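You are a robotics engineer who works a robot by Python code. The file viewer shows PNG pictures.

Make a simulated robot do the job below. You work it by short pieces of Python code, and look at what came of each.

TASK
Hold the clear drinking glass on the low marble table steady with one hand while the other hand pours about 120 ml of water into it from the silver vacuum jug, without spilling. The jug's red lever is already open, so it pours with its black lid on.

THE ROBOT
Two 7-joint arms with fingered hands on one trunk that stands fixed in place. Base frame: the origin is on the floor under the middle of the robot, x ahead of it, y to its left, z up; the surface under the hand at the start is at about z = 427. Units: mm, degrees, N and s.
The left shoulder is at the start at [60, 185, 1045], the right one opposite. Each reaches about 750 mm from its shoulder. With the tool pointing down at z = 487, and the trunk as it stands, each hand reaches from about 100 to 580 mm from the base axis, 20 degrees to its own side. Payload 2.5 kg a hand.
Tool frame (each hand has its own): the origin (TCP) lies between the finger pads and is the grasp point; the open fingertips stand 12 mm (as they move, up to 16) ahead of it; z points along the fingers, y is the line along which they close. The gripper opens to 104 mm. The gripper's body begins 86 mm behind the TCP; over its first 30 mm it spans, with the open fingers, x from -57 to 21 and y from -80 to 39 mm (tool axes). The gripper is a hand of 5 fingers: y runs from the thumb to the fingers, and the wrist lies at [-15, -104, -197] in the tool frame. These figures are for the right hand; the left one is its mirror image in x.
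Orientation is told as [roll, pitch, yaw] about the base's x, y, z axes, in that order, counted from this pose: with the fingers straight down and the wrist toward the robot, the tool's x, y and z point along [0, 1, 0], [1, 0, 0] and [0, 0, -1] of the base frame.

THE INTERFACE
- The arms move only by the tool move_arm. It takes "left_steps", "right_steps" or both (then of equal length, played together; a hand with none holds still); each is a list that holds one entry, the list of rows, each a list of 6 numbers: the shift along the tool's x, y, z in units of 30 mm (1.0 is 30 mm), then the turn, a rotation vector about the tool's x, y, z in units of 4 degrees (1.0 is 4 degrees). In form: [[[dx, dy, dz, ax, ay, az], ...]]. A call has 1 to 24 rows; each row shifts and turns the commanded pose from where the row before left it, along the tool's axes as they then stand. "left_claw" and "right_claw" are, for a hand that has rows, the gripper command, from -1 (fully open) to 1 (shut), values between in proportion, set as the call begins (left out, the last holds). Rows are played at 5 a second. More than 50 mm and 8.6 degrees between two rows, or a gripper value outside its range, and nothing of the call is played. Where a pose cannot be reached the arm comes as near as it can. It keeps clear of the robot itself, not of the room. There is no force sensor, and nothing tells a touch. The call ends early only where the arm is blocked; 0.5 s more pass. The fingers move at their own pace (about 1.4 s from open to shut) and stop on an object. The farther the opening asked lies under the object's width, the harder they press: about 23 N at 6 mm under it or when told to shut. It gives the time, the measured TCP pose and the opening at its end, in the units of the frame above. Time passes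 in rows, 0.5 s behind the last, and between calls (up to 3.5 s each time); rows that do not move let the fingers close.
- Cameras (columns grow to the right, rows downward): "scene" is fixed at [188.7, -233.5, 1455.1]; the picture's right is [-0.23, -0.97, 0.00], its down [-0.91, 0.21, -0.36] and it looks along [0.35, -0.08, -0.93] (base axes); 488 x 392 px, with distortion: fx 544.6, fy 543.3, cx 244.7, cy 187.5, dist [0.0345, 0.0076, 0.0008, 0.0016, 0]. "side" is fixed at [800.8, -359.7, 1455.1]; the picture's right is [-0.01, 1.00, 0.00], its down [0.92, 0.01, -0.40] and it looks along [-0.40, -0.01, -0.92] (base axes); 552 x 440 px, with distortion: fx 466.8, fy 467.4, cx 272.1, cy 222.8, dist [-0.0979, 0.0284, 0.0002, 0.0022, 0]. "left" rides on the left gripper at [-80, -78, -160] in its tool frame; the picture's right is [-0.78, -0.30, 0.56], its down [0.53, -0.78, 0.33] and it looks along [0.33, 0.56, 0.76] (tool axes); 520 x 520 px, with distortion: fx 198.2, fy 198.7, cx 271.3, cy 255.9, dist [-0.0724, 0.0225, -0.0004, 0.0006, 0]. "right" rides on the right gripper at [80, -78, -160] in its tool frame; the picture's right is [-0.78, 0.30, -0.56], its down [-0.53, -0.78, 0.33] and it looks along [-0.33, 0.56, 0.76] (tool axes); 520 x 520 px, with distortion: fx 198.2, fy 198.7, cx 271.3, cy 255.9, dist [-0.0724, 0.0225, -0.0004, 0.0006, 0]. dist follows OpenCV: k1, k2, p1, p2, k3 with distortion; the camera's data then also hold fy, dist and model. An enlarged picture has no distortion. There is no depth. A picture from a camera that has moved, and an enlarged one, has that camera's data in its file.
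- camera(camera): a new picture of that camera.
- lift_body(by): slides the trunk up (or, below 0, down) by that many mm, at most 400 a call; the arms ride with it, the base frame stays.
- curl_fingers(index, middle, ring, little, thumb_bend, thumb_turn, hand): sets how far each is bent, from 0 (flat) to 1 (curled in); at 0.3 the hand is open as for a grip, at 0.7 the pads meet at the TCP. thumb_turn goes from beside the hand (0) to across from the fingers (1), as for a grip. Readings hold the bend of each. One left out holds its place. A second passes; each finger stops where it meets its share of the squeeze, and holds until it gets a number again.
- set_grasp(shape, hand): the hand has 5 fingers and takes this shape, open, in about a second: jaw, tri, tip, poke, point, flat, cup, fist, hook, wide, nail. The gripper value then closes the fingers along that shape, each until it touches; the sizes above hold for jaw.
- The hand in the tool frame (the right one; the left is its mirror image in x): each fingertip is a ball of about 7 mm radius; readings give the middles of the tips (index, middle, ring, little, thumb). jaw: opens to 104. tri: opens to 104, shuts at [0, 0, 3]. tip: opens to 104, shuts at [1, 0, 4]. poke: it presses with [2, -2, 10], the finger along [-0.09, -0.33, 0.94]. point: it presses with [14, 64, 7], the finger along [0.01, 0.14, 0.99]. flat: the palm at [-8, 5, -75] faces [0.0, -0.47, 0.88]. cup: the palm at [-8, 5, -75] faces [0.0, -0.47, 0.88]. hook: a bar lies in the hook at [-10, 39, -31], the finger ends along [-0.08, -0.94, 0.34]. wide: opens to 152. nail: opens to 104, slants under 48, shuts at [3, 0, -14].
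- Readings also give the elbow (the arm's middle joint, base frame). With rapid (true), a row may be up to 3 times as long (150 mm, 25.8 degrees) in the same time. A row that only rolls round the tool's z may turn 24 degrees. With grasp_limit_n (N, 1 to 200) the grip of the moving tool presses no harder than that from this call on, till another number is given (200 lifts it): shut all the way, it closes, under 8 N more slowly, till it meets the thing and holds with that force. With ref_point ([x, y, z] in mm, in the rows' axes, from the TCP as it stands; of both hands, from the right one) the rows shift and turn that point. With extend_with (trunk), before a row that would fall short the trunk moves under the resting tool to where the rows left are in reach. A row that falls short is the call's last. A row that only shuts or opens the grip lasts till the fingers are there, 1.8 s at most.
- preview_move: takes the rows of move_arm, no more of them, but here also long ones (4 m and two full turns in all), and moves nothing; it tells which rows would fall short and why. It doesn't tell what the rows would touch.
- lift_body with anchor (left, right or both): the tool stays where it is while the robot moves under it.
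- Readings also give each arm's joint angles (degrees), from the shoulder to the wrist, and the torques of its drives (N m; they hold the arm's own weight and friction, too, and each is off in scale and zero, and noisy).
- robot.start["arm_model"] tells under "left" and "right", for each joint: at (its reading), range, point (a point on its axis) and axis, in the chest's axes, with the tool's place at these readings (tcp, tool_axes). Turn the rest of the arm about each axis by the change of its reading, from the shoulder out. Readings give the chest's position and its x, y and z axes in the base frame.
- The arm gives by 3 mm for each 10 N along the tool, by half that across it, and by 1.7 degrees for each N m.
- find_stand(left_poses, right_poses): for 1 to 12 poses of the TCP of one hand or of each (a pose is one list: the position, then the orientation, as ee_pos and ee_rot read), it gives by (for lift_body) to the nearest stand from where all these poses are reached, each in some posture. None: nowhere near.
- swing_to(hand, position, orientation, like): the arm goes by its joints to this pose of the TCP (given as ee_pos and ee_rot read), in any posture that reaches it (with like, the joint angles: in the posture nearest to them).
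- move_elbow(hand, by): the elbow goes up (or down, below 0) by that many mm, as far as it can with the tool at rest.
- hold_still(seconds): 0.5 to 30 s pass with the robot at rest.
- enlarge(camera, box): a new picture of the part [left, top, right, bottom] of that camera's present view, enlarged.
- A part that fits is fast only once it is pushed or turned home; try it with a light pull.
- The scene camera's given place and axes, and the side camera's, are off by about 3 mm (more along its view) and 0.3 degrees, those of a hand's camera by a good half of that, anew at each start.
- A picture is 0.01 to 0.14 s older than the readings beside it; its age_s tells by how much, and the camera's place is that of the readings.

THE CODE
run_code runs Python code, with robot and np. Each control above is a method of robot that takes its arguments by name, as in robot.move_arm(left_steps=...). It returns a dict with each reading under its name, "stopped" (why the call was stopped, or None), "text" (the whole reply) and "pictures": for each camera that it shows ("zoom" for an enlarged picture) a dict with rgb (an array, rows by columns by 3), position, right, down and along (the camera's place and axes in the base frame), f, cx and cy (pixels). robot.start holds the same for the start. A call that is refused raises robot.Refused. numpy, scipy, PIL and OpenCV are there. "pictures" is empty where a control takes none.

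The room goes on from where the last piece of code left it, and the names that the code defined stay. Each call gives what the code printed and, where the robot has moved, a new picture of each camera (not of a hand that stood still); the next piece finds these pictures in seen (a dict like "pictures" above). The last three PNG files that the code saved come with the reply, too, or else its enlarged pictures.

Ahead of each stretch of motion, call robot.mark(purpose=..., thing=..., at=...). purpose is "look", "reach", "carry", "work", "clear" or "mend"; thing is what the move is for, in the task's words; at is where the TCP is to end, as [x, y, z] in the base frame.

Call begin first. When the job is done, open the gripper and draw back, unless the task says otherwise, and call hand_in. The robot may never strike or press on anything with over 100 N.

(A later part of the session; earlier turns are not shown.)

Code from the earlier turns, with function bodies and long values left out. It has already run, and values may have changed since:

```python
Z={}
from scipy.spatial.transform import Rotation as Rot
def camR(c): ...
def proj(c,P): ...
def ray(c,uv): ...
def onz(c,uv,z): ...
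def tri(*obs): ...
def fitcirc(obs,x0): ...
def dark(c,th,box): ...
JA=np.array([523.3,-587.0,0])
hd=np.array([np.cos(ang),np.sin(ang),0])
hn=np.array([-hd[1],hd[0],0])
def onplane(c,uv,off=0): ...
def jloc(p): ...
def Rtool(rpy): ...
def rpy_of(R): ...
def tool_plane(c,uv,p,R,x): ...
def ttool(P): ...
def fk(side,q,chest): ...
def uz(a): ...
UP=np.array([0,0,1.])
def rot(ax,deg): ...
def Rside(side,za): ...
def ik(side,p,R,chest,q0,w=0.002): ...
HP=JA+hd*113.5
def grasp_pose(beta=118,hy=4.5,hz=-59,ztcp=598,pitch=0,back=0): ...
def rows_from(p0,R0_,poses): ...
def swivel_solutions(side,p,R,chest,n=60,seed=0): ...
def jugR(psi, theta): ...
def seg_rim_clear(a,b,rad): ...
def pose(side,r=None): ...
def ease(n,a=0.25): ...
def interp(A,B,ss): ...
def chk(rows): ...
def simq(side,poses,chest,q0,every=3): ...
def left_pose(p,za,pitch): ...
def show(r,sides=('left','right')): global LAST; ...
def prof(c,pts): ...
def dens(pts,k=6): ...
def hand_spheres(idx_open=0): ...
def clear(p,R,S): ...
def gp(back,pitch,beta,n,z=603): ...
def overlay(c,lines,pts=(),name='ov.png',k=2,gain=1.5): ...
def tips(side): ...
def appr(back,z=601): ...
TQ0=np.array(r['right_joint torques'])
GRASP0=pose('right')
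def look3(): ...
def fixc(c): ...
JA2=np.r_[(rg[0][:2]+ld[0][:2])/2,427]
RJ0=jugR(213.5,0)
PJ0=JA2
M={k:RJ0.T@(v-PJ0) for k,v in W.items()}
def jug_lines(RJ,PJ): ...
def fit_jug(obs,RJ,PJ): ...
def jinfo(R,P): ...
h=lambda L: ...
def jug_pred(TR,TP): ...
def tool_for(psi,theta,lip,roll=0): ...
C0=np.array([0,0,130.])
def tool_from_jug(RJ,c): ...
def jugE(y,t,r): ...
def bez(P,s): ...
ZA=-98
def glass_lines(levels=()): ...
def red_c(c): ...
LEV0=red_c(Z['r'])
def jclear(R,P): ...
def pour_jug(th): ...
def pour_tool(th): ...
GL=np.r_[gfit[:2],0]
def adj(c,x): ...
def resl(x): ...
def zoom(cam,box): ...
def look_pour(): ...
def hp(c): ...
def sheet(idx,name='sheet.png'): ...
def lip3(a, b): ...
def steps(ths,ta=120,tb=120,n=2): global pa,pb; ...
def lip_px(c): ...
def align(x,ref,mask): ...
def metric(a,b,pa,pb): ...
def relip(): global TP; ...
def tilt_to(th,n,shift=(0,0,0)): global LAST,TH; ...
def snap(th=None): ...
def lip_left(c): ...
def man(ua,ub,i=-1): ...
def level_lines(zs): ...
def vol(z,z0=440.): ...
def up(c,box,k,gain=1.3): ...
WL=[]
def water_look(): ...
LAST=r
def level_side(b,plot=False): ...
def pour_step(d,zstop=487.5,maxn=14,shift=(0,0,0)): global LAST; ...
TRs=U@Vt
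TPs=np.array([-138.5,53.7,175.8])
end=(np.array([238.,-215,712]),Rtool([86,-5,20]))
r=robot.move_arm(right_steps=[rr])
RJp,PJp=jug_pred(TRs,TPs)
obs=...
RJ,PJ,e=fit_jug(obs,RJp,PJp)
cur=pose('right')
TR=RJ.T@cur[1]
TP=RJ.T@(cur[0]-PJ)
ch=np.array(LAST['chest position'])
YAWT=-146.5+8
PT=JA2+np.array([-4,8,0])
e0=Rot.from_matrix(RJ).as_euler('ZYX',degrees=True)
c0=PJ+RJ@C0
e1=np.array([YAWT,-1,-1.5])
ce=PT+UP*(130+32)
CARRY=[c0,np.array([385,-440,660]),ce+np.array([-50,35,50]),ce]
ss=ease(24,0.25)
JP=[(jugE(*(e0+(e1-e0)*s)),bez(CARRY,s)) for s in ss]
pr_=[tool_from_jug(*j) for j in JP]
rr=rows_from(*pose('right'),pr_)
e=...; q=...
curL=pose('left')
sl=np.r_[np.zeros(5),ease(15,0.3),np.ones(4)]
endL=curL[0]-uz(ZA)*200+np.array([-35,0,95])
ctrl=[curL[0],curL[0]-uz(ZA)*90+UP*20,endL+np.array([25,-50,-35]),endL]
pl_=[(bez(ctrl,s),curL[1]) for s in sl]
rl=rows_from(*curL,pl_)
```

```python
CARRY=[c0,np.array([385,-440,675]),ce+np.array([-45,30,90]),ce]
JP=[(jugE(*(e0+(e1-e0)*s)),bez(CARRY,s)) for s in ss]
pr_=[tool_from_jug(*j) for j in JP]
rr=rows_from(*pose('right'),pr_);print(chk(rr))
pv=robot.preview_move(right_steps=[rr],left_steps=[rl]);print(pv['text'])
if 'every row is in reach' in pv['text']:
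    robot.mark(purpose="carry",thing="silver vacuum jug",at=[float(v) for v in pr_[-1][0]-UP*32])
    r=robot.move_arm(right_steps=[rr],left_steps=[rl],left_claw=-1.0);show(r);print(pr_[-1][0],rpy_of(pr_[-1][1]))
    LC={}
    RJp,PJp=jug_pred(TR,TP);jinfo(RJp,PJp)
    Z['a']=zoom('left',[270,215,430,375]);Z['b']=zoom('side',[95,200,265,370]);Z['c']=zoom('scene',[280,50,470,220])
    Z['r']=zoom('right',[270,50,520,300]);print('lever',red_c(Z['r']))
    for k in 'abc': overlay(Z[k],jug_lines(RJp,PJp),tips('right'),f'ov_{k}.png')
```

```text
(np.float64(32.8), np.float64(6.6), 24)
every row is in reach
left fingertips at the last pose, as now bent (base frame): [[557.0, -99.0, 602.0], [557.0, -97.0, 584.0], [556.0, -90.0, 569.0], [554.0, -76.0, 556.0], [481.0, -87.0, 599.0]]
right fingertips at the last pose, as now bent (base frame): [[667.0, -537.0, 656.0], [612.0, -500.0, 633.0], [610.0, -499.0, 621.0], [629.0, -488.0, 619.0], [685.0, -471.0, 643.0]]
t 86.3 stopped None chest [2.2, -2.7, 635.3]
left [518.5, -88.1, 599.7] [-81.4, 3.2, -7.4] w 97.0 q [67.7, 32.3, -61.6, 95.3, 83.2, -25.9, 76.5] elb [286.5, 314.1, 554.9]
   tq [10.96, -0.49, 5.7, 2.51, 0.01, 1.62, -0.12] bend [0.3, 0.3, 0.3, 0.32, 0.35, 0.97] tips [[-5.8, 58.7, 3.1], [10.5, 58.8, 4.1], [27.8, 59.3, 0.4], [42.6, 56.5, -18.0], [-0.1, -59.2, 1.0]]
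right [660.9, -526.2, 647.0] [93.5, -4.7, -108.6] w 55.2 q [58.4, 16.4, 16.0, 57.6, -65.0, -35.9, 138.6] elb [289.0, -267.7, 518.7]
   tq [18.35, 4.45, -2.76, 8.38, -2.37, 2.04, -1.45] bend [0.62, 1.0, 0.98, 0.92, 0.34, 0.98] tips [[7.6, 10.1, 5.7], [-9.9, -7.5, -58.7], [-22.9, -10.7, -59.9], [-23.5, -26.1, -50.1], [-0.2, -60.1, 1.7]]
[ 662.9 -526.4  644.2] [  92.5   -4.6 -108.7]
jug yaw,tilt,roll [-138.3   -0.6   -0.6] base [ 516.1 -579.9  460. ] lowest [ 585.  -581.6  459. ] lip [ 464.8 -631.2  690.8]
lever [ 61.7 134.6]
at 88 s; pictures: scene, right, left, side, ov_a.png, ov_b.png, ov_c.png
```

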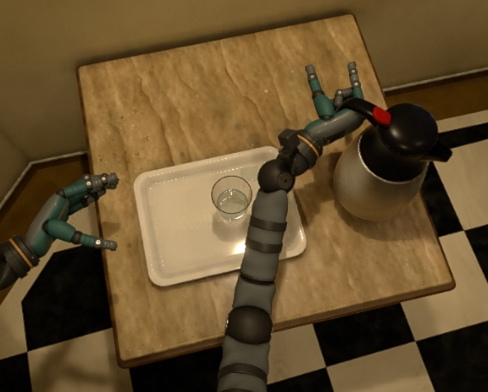

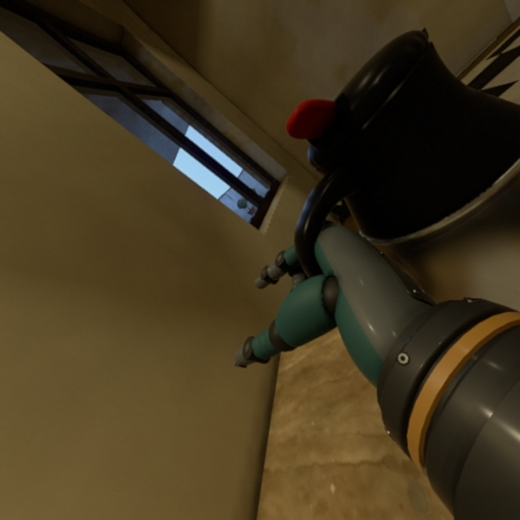

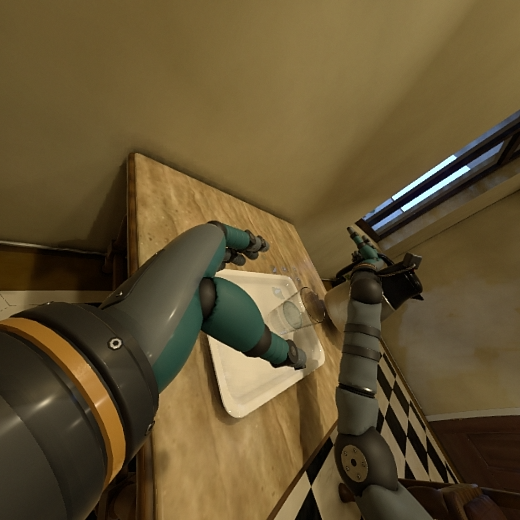

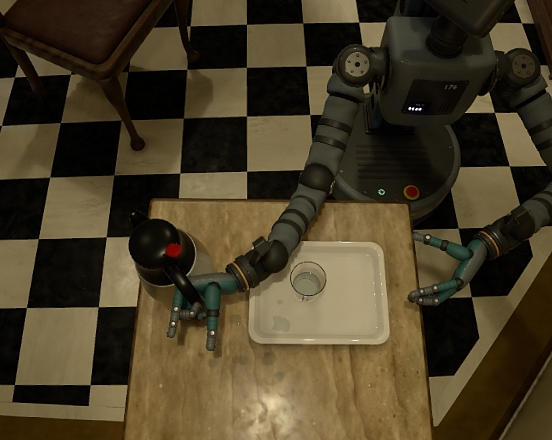

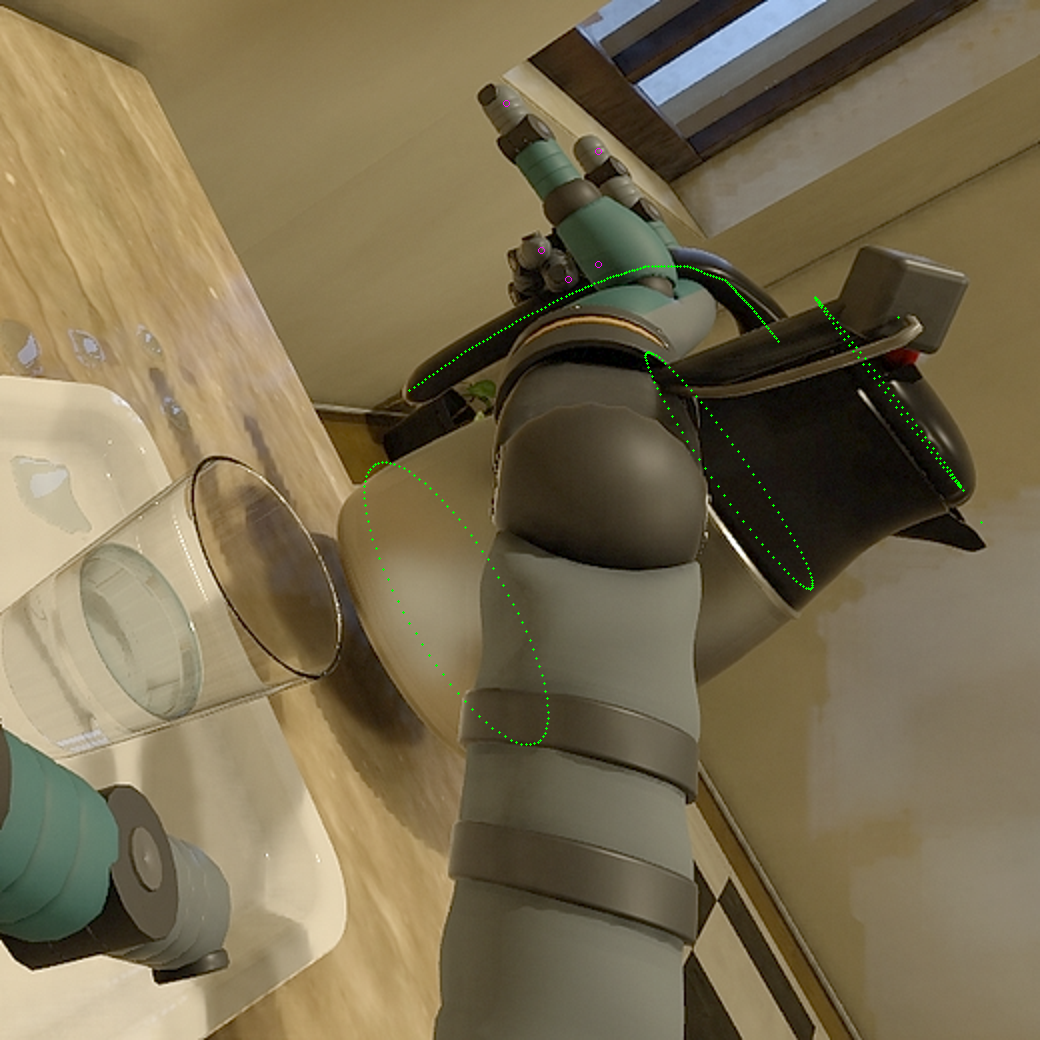

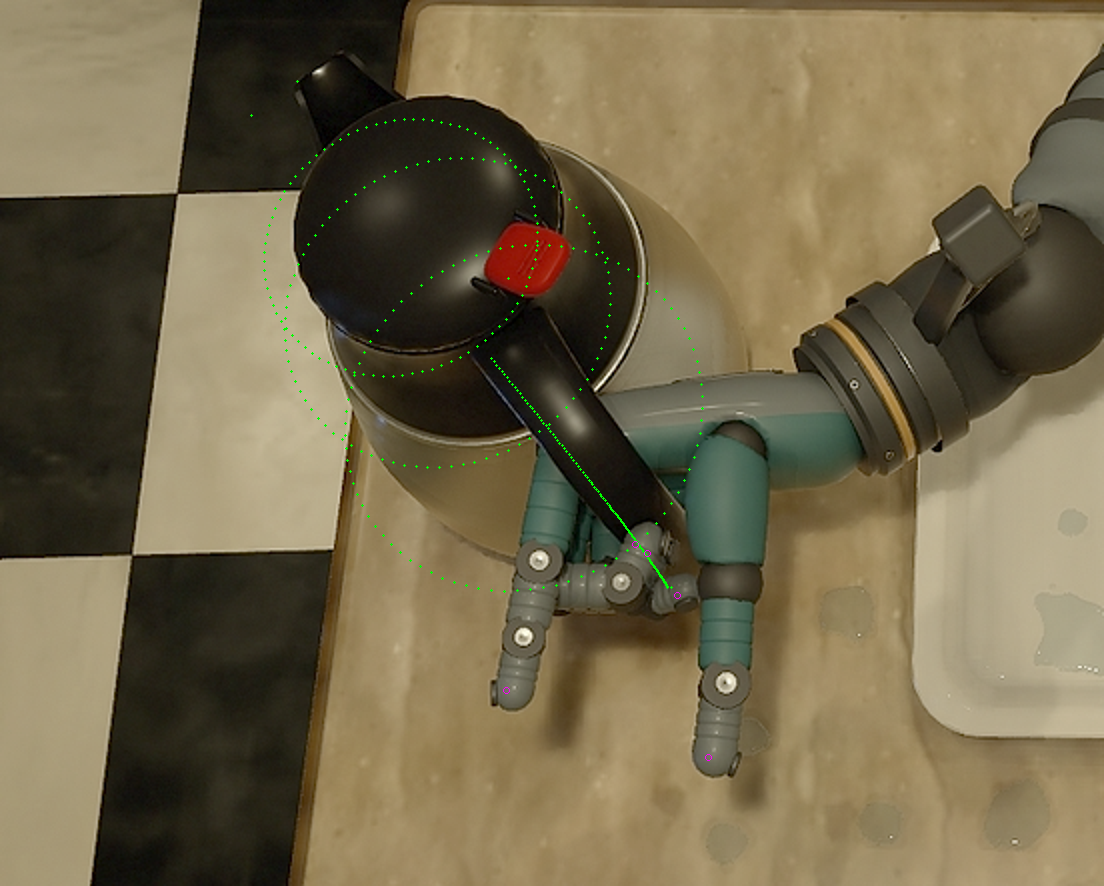

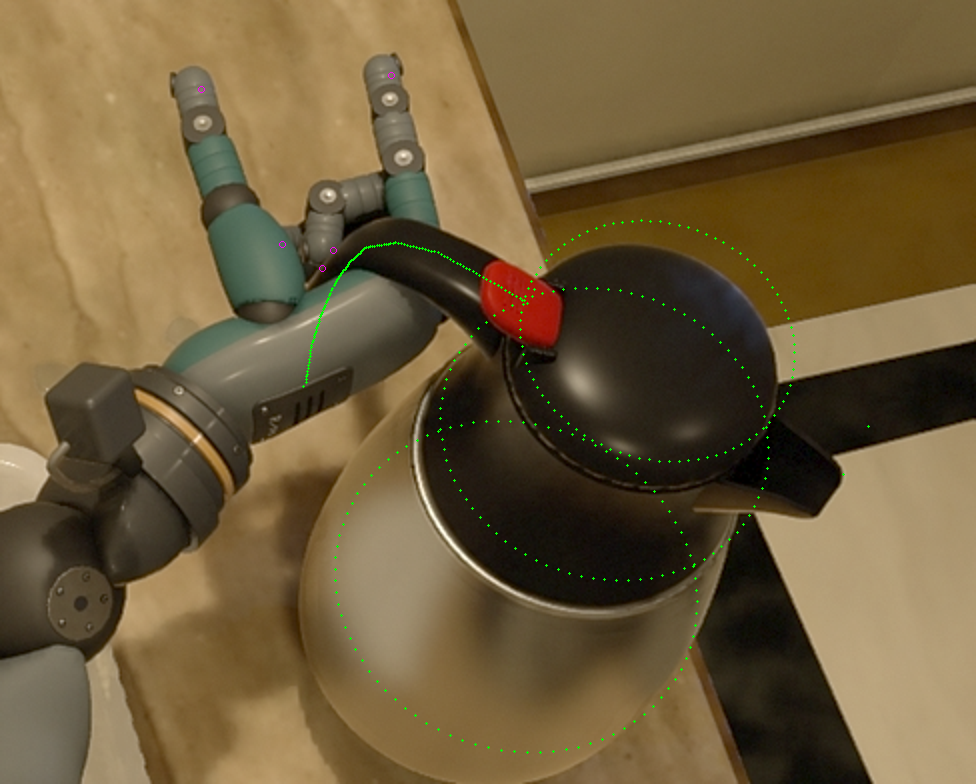

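```python
obs=[(Z['b'],'lever',red_c(Z['b'])),(Z['c'],'lever',red_c(Z['c'])),(Z['b'],'sL',h((347,51))),(Z['b'],'sR',h((295,90))),(Z['c'],'sL',h((813,516))),(Z['c'],'sR',h((842,472))),(Z['a'],'htip',h((407,393))),
 (Z['b'],'ring',h([(644,280),(625,205),(570,152),(625,350),(470,443),(380,415),(335,350)])),(Z['c'],'ring',h([(417,440),(435,515),(500,582),(600,613),(690,586),(432,385)])),
 (Z['b'],'lid',h([(295,230),(320,312),(410,352),(563,210)])),(Z['c'],'lid',h([(508,370),(545,450),(650,490),(776,385)]))]
RJ,PJ,e=fit_jug(obs,RJp,PJp);print(e);jinfo(RJ,PJ)
cur=pose('right');TR=RJ.T@cur[1];TP=RJ.T@(cur[0]-PJ);print(TR*100,TP)
for k in 'abc': overlay(Z[k],jug_lines(RJ,PJ),tips('right'),f'ov_{k}.png')
```

```text
0.5597734163321189
jug yaw,tilt,roll [-142.8    0.9   -3.3] base [ 505.6 -558.4  459. ] lowest [ 532.8 -621.6  454.9] lip [ 452.2 -618.   687.3]
[[ -4.9  82.3 -56.6]
 [-15.4  55.4  81.9]
 [ 98.7  12.7   9.9]] [-146.1   57.5  189.3]
at 88 s; pictures: ov_a.png, ov_b.png, ov_c.png
```

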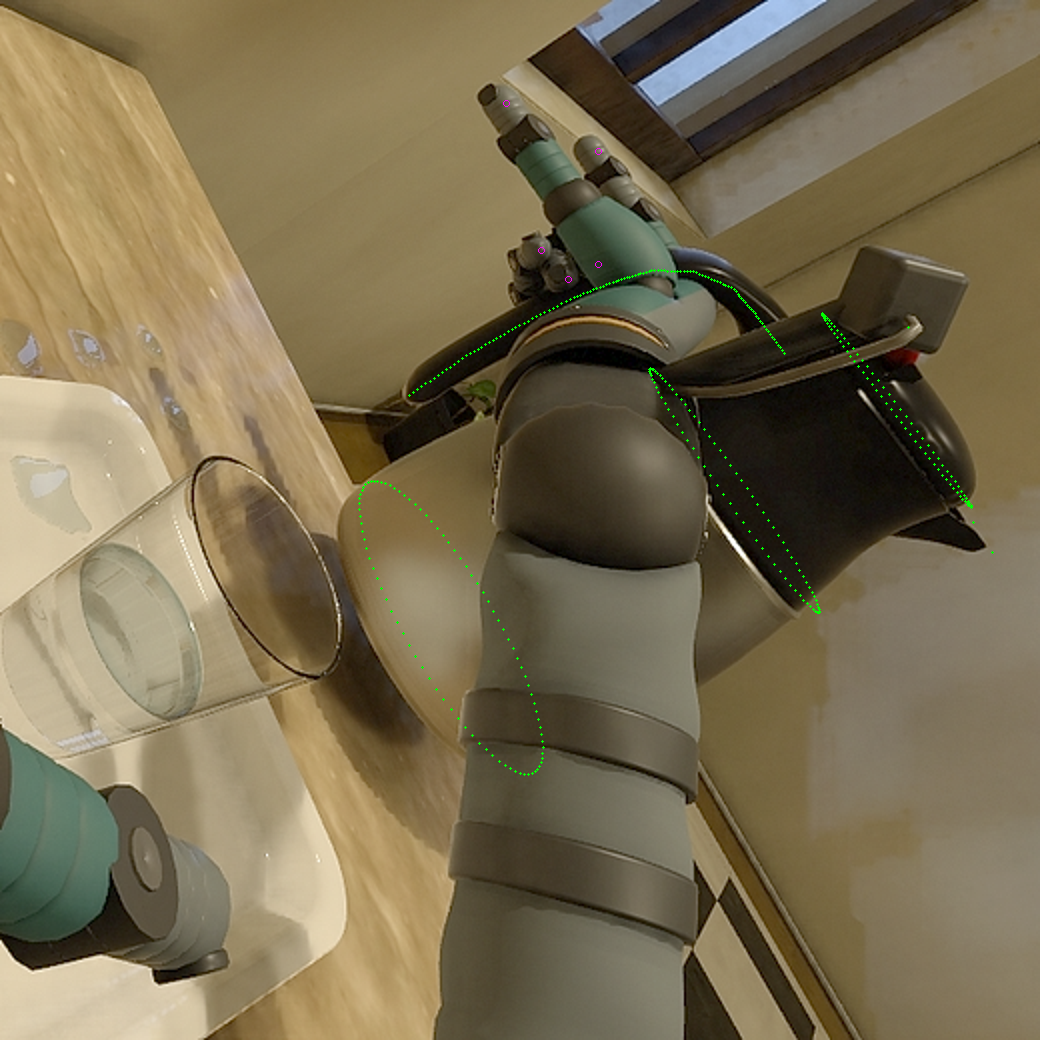

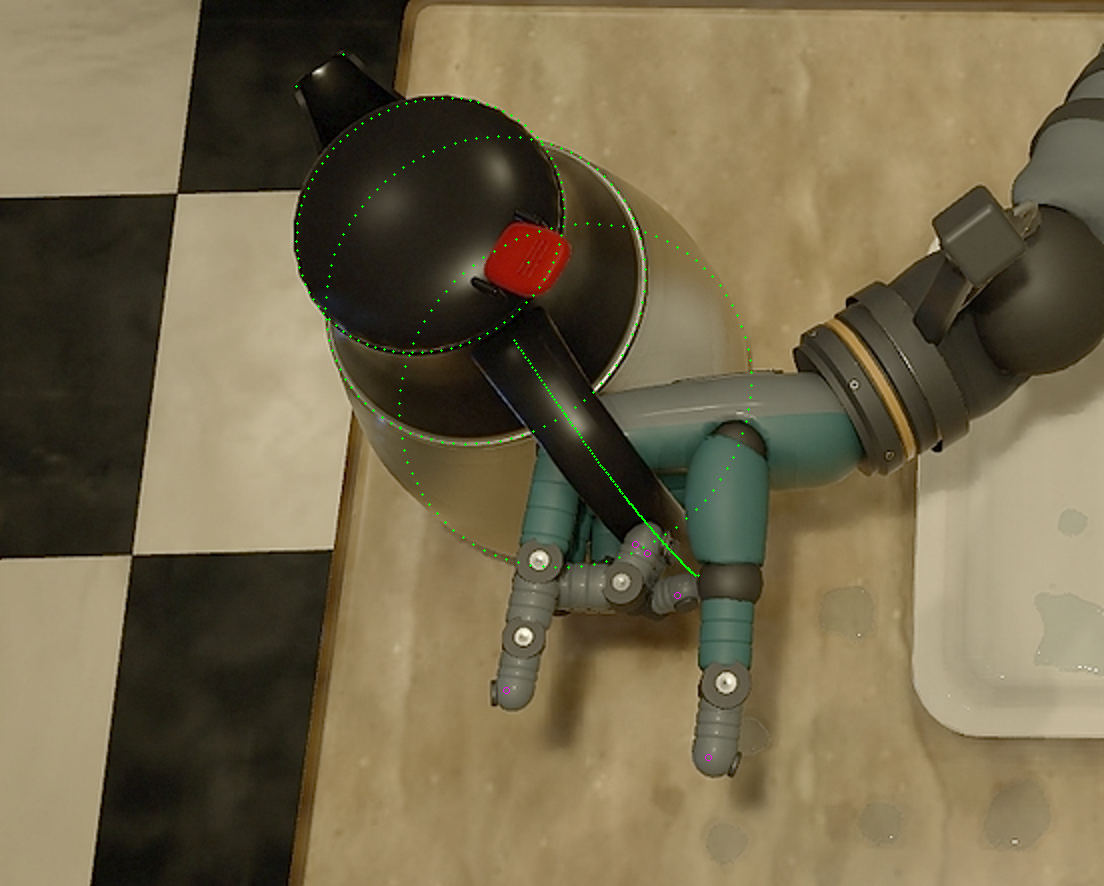

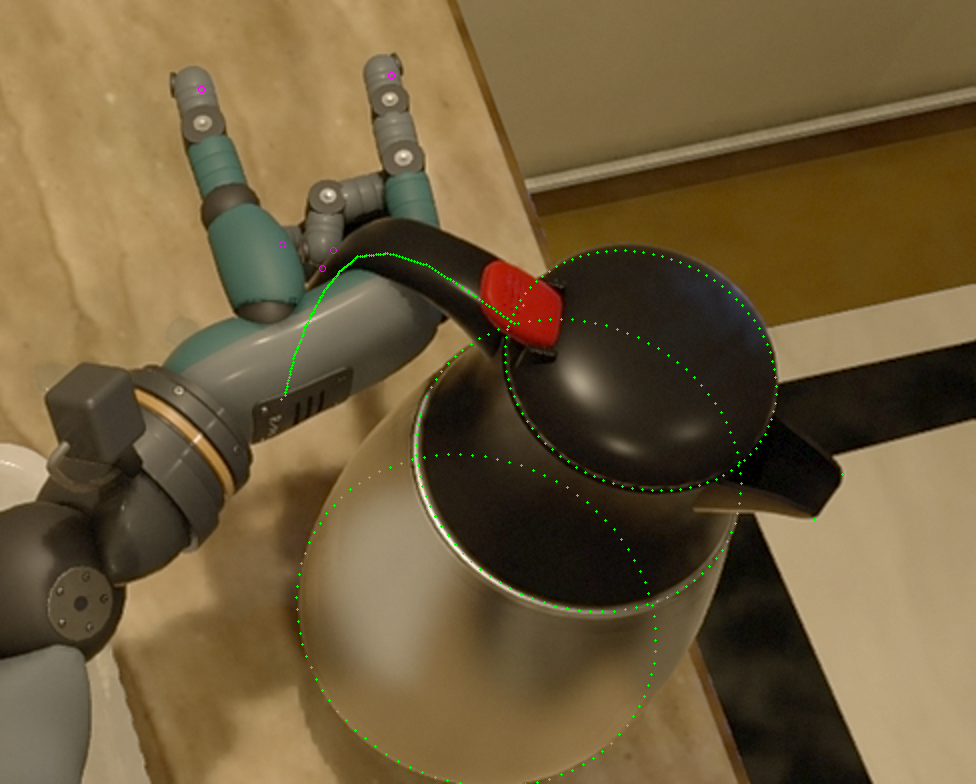

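```python
e0=Rot.from_matrix(RJ).as_euler('ZYX',degrees=True)
def setdown(yaw,xy,roll):
    K=[(RJ,PJ),(jugE(yaw,0.3,roll),np.r_[xy,440]),(jugE(yaw,0.3,roll),np.r_[xy,429]),(jugE(yaw,2.0,roll),np.r_[xy+uz(yaw+180)[:2]*5,422])]
    T=[(P+R@TP,R@TR) for R,P in K]
    ps=interp(T[0],T[1],[0.1,0.3,0.55,0.8,1])+interp(T[1],T[2],[0.4,0.72,1])+interp(T[2],T[3],[0.35,0.7,1])
    return ps
for yaw,xy,roll in ((-140,(517,-579),-1.5),(-138,(515,-577),-1.5)):
    ps=setdown(yaw,np.array(xy,float),roll);q=np.array(LAST['right_joint angles'])
    for p,R in ps[2::2]:
        q,e=ik('right',p,R,ch,q,w=0.05);pts=fk('right',q,ch)[2]
        print(p,rpy_of(R),q,round(e,1),'wr',pts[5],'elb',pts[3],round(seg_rim_clear(pts[3],pts[5],34)),round(seg_rim_clear(pts[5],p+R@np.array([-15,-40,-110]),38)))
    rr=rows_from(*cur,ps);print(chk(rr),robot.preview_move(right_steps=[rr])['text'])
```

```text
[ 665.  -530.2  636.8] [  94.1   -5.5 -107.1] [ 57.7  18.2  15.3  53.4 -68.  -32.3 144.6] 0.0 wr [ 507.8 -375.9  597.6] elb [ 287.1 -275.   516.6] 34 41
[ 668.3 -533.6  628.5] [  94.7   -6.2 -105.9] [ 57.3  19.5  14.6  51.  -70.3 -29.8 149.1] 0.0 wr [ 508.  -383.2  586.3] elb [ 284.6 -280.4  516. ] 33 38
[ 668.3 -533.6  620.6] [  94.7   -6.2 -105.9] [ 56.5  19.6  14.3  50.4 -71.8 -29.6 151.5] 0.0 wr [ 508.  -383.2  578.4] elb [ 282.9 -280.9  513.2] 30 33
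[ 668.1 -533.7  616.6] [  95.    -5.7 -106. ] [ 56.2  19.7  14.2  50.1 -72.9 -29.6 153.5] 0.0 wr [ 508.2 -383.1  574.1] elb [ 282.1 -280.9  511.9] 28 30
[ 667.8 -534.   614.7] [  95.6   -4.8 -106. ] [ 56.1  19.6  14.2  49.8 -73.6 -29.7 155.5] 0.0 wr [ 508.5 -382.8  571.8] elb [ 281.9 -280.7  511.4] 27 29
(np.float64(5.3), np.float64(0.8), 11) every row is in reach
right fingertips at the last pose, as now bent (base frame): [[673.0, -544.0, 623.0], [617.0, -511.0, 599.0], [618.0, -509.0, 586.0], [631.0, -498.0, 586.0], [689.0, -478.0, 610.0]]
[ 662.9 -526.3  636.8] [  94.2   -5.5 -106. ] [ 56.4  17.8  16.2  56.1 -64.9 -31.7 141.2] 0.0 wr [ 502.8 -374.9  597.6] elb [ 284.6 -273.5  510.9] 35 41
[ 664.6 -526.3  628.5] [  94.7   -6.2 -103.9] [ 54.8  18.8  16.2  55.9 -64.2 -28.5 142.3] 0.0 wr [ 499.2 -381.6  586.3] elb [ 279.9 -277.7  505.6] 35 38
[ 664.6 -526.3  620.6] [  94.7   -6.2 -103.9] [ 54.   18.7  16.2  55.4 -66.  -28.1 144.7] 0.0 wr [ 499.2 -381.6  578.4] elb [ 278.2 -277.6  502.7] 32 33
[ 664.4 -526.5  616.6] [  95.    -5.7 -104. ] [ 53.7  18.7  16.3  55.1 -67.2 -27.9 146.6] 0.0 wr [ 499.3 -381.5  574.1] elb [ 277.4 -277.2  501.3] 30 31
[ 664.1 -526.7  614.7] [  95.6   -4.8 -104. ] [ 53.6  18.5  16.5  54.8 -68.1 -27.9 148.5] 0.0 wr [ 499.6 -381.2  571.8] elb [ 277.3 -276.6  500.7] 29 29
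(np.float64(4.7), np.float64(1.3), 11) every row is in reach
right fingertips at the last pose, as now bent (base frame): [[670.0, -537.0, 623.0], [613.0, -506.0, 599.0], [613.0, -504.0, 586.0], [627.0, -492.0, 586.0], [683.0, -470.0, 610.0]]
at 90 s; pictures: scene, side
```

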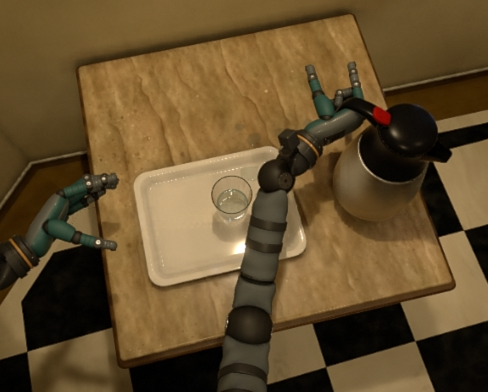

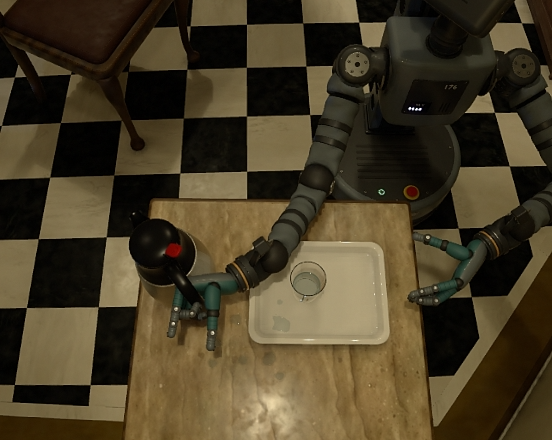

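```python
ps=setdown(-140,np.array([517.,-579]),-1.5);rr=rows_from(*cur,ps)
robot.mark(purpose="carry",thing="silver vacuum jug",at=[float(v) for v in ps[-1][0]])
r=robot.move_arm(right_steps=[rr]);show(r,['right']);print(ps[-1][0],rpy_of(ps[-1][1]),TQ0)
RJp,PJp=jugE(-140,0,0),np.array([517,-579,427.])
Z['a']=zoom('left',[270,215,430,375]);Z['b']=zoom('side',[95,200,265,370]);Z['c']=zoom('scene',[280,50,470,220])
for k in 'abc': overlay(Z[k],jug_lines(RJp,PJp),tips('right'),f'ov_{k}.png')
```

```text
t 93.7 stopped None chest [3.5, -1.1, 636.3]
right [668.4, -532.8, 616.5] [94.0, -5.3, -106.1] w 55.1 q [56.3, 18.7, 15.6, 52.2, -69.9, -30.2, 148.3] elb [282.8, -277.7, 511.8]
   tq [16.2, 4.86, -0.98, 6.12, -1.55, 0.86, -1.1] bend [0.63, 1.0, 0.98, 0.92, 0.34, 0.98] tips [[7.6, 10.1, 5.7], [-10.2, -8.5, -56.7], [-23.1, -9.3, -59.9], [-23.5, -26.1, -50.1], [0.5, -58.8, 2.0]]
[ 667.8 -534.   614.7] [  95.6   -4.8 -106. ] [13.   2.6  0.7  4.5 -0.7  0.2 -0.1]
at 95 s; pictures: scene, right, side, ov_a.png, ov_b.png, ov_c.png
```

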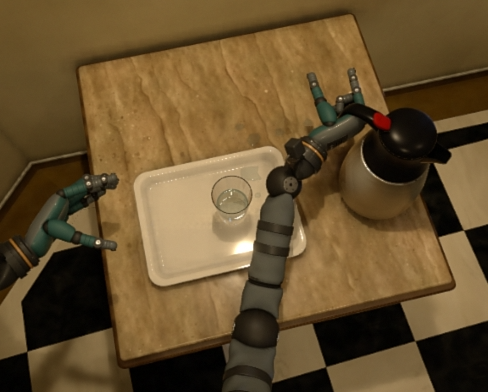

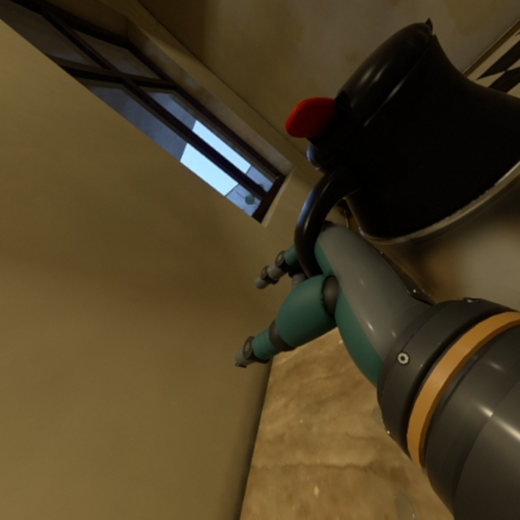

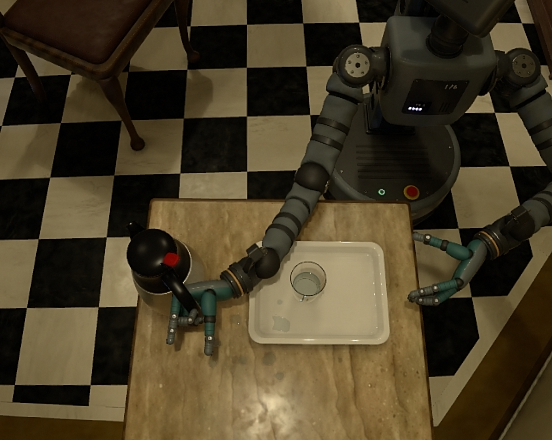

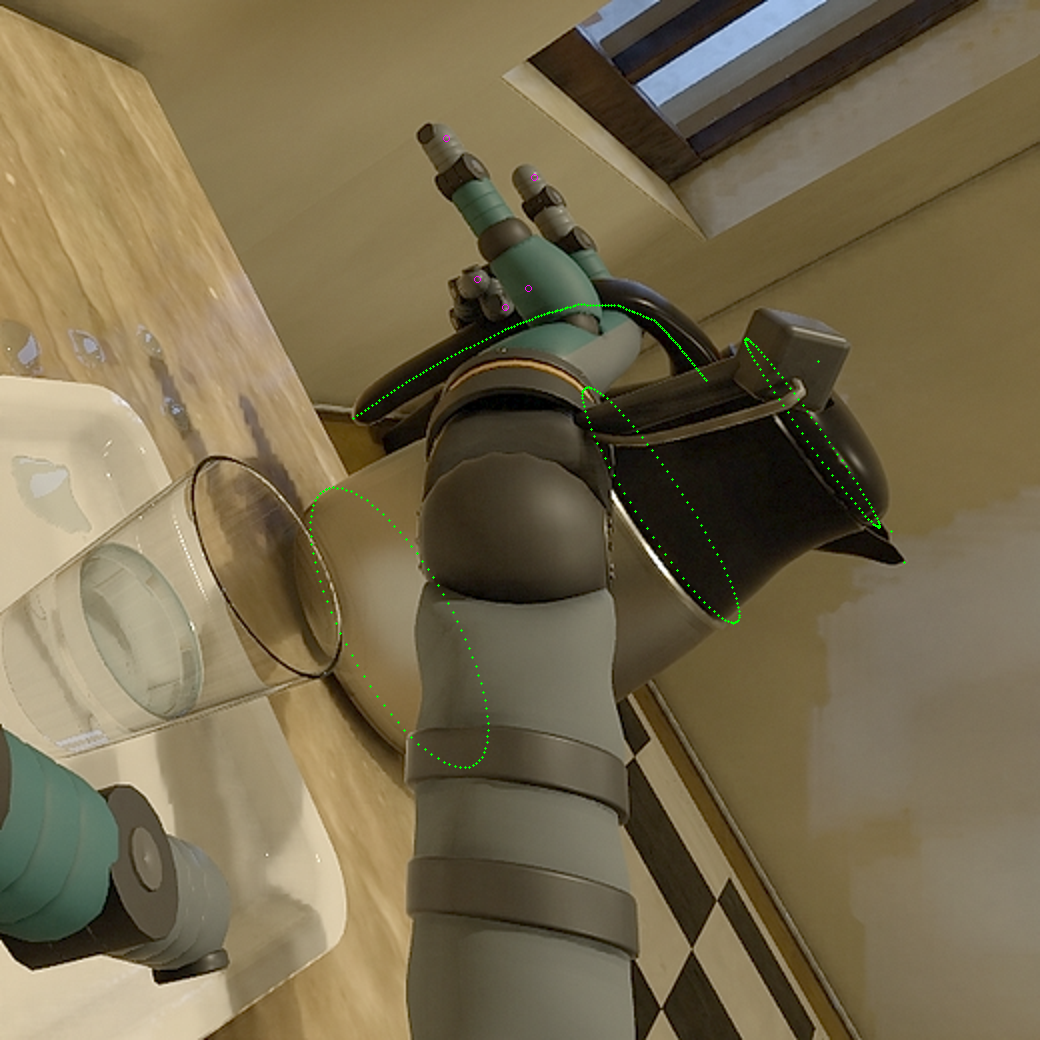

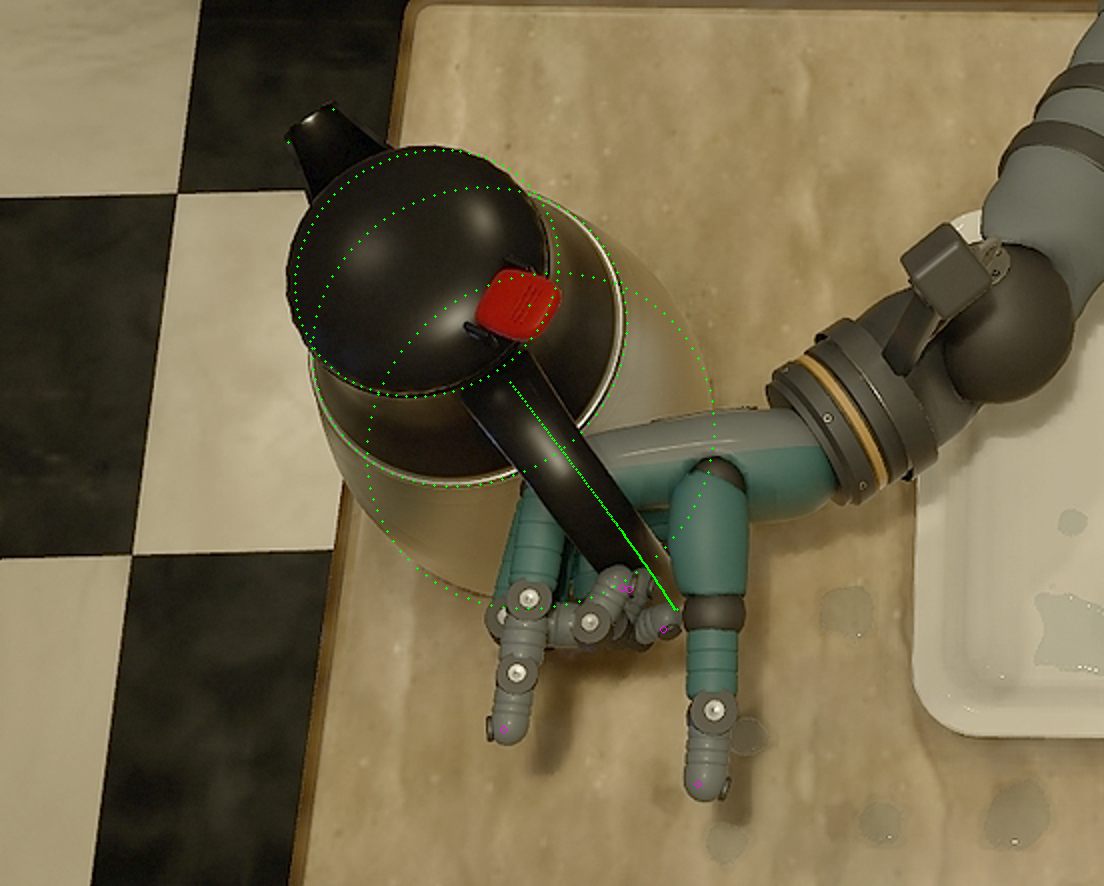

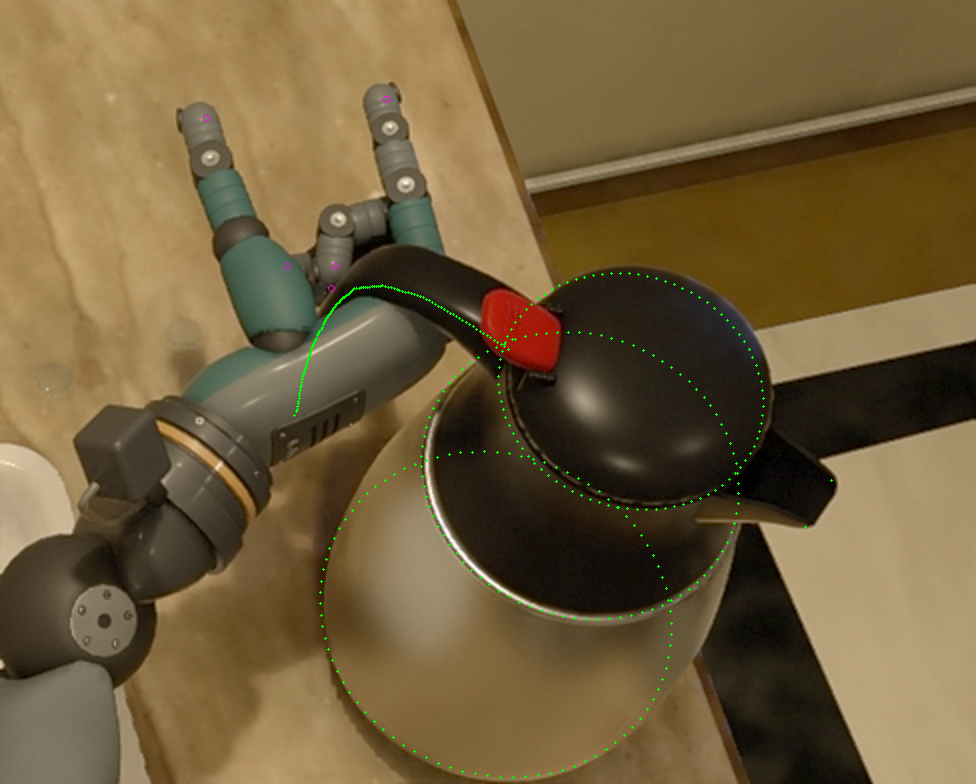

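```python
obs=[(Z['b'],'lever',red_c(Z['b'])),(Z['c'],'lever',red_c(Z['c'])),(Z['b'],'sL',h((335,102))),(Z['b'],'sR',h((285,137))),(Z['c'],'sL',h((810,526))),(Z['c'],'sR',h((837,484))),(Z['a'],'htip',h((355,416))),
 (Z['b'],'ring',h([(621,320),(605,250),(555,202),(600,400),(450,484),(365,458),(320,398)])),(Z['c'],'ring',h([(428,460),(445,528),(510,592),(600,619),(690,594),(445,400)])),
 (Z['b'],'lid',h([(287,275),(310,355),(400,395),(549,250)])),(Z['c'],'lid',h([(510,390),(545,465),(650,505),(773,400)]))]
RJ,PJ,e=fit_jug(obs,RJp,PJp);print(e);jinfo(RJ,PJ)
def set_jug(xy,yaw):
    global JA,hd,hn,HP,JYAW
    JA=np.r_[xy,0];JYAW=yaw;hd=uz(yaw+180);hn=np.array([-hd[1],hd[0],0]);HP=JA+hd*113.5
set_jug(PJ[:2],Rot.from_matrix(RJ).as_euler('ZYX',degrees=True)[0])
cur=pose('right');S=hand_spheres(6)
for dz in (0,-3,-6): print(dz,np.round(clear(cur[0]+UP*dz,cur[1],S),1))
print('handle in tool',cur[1].T@(HP+UP*590-cur[0]))
```

```text
0.5794483709025138
jug yaw,tilt,roll [-141.9   -0.    -1.2] base [ 513.8 -578.1  428.1] lowest [ 557.5 -631.4  426.7] lip [ 458.9 -629.4  658.1]
0 [ 4.  -8.5]
-3 [ 3.4 -5.8]
-6 [ 2.8 -3.5]
handle in tool [-20.9  -8.1 -71.3]
at 95 s; pictures: none, as the robot has not moved
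```

```python
cur=pose('right')
rr=rows_from(*cur,interp(cur,(cur[0]-UP*3,cur[1]),[0.5,1]))
r=robot.move_arm(right_steps=[rr]);show(r,['right'])
robot.mark(purpose="clear",thing="silver vacuum jug",at=[575.,-420,660])
r=robot.curl_fingers(index=0.24,middle=0.3,ring=0.3,little=0.3,hand="right");show(r,['right'])
if max(r['right_bend'][:4])>0.34:
    r=robot.hold_still(seconds=1.2);show(r,['right'])
RJp,PJp=jugE(JYAW,0,0),JA+UP*427
Z['a']=zoom('right',[205,135,395,325]);Z['b']=zoom('side',[95,200,265,370]);Z['c']=zoom('scene',[280,50,470,220])
for k in 'abc': overlay(Z[k],jug_lines(RJp,PJp),tips('right'),f'ov_{k}.png')
```

```text
t 97.3 stopped None chest [3.2, -0.8, 636.3]
right [669.0, -532.6, 615.0] [93.9, -5.4, -106.1] w 55.0 q [56.4, 18.8, 15.4, 51.7, -70.4, -30.2, 148.9] elb [282.7, -275.9, 512.3]
   tq [13.36, 5.39, -0.44, 5.09, -1.48, 0.56, -0.96] bend [0.63, 1.0, 0.98, 0.94, 0.34, 0.98] tips [[7.6, 10.1, 5.7], [-9.6, -9.4, -59.3], [-23.1, -9.3, -59.9], [-22.3, -24.1, -53.8], [0.5, -58.8, 2.0]]
t 99.5 stopped None chest [3.0, -0.7, 636.2]
right [672.0, -535.6, 611.5] [95.0, -4.6, -106.2] w 99.1 q [57.0, 19.3, 14.7, 48.8, -74.4, -29.6, 155.3] elb [283.1, -279.8, 510.7]
   tq [12.81, 3.15, -0.31, 4.59, -0.56, 0.5, -0.06] bend [0.33, 0.74, 0.73, 0.68, 0.34, 0.97] tips [[5.8, 56.0, 3.7], [-10.6, 12.7, -14.1], [-25.7, 12.0, -18.9], [-36.1, 13.7, -12.8], [0.5, -58.8, 2.0]]
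t 100.9 stopped None chest [3.0, -0.8, 636.2]
right [671.4, -533.7, 611.8] [95.1, -4.6, -106.2] w 112.0 q [56.9, 19.2, 14.8, 49.2, -74.1, -29.6, 154.9] elb [283.1, -279.8, 510.7]
   tq [12.8, 2.29, -0.09, 4.71, -0.5, 0.46, -0.15] bend [0.24, 0.41, 0.49, 0.33, 0.34, 0.97] tips [[7.0, 66.7, -0.3], [-10.5, 45.3, -1.3], [-25.7, 37.6, -5.0], [-42.9, 54.8, -16.9], [0.5, -58.8, 2.0]]
at 102 s; pictures: scene, right, side, ov_a.png, ov_b.png, ov_c.png
```

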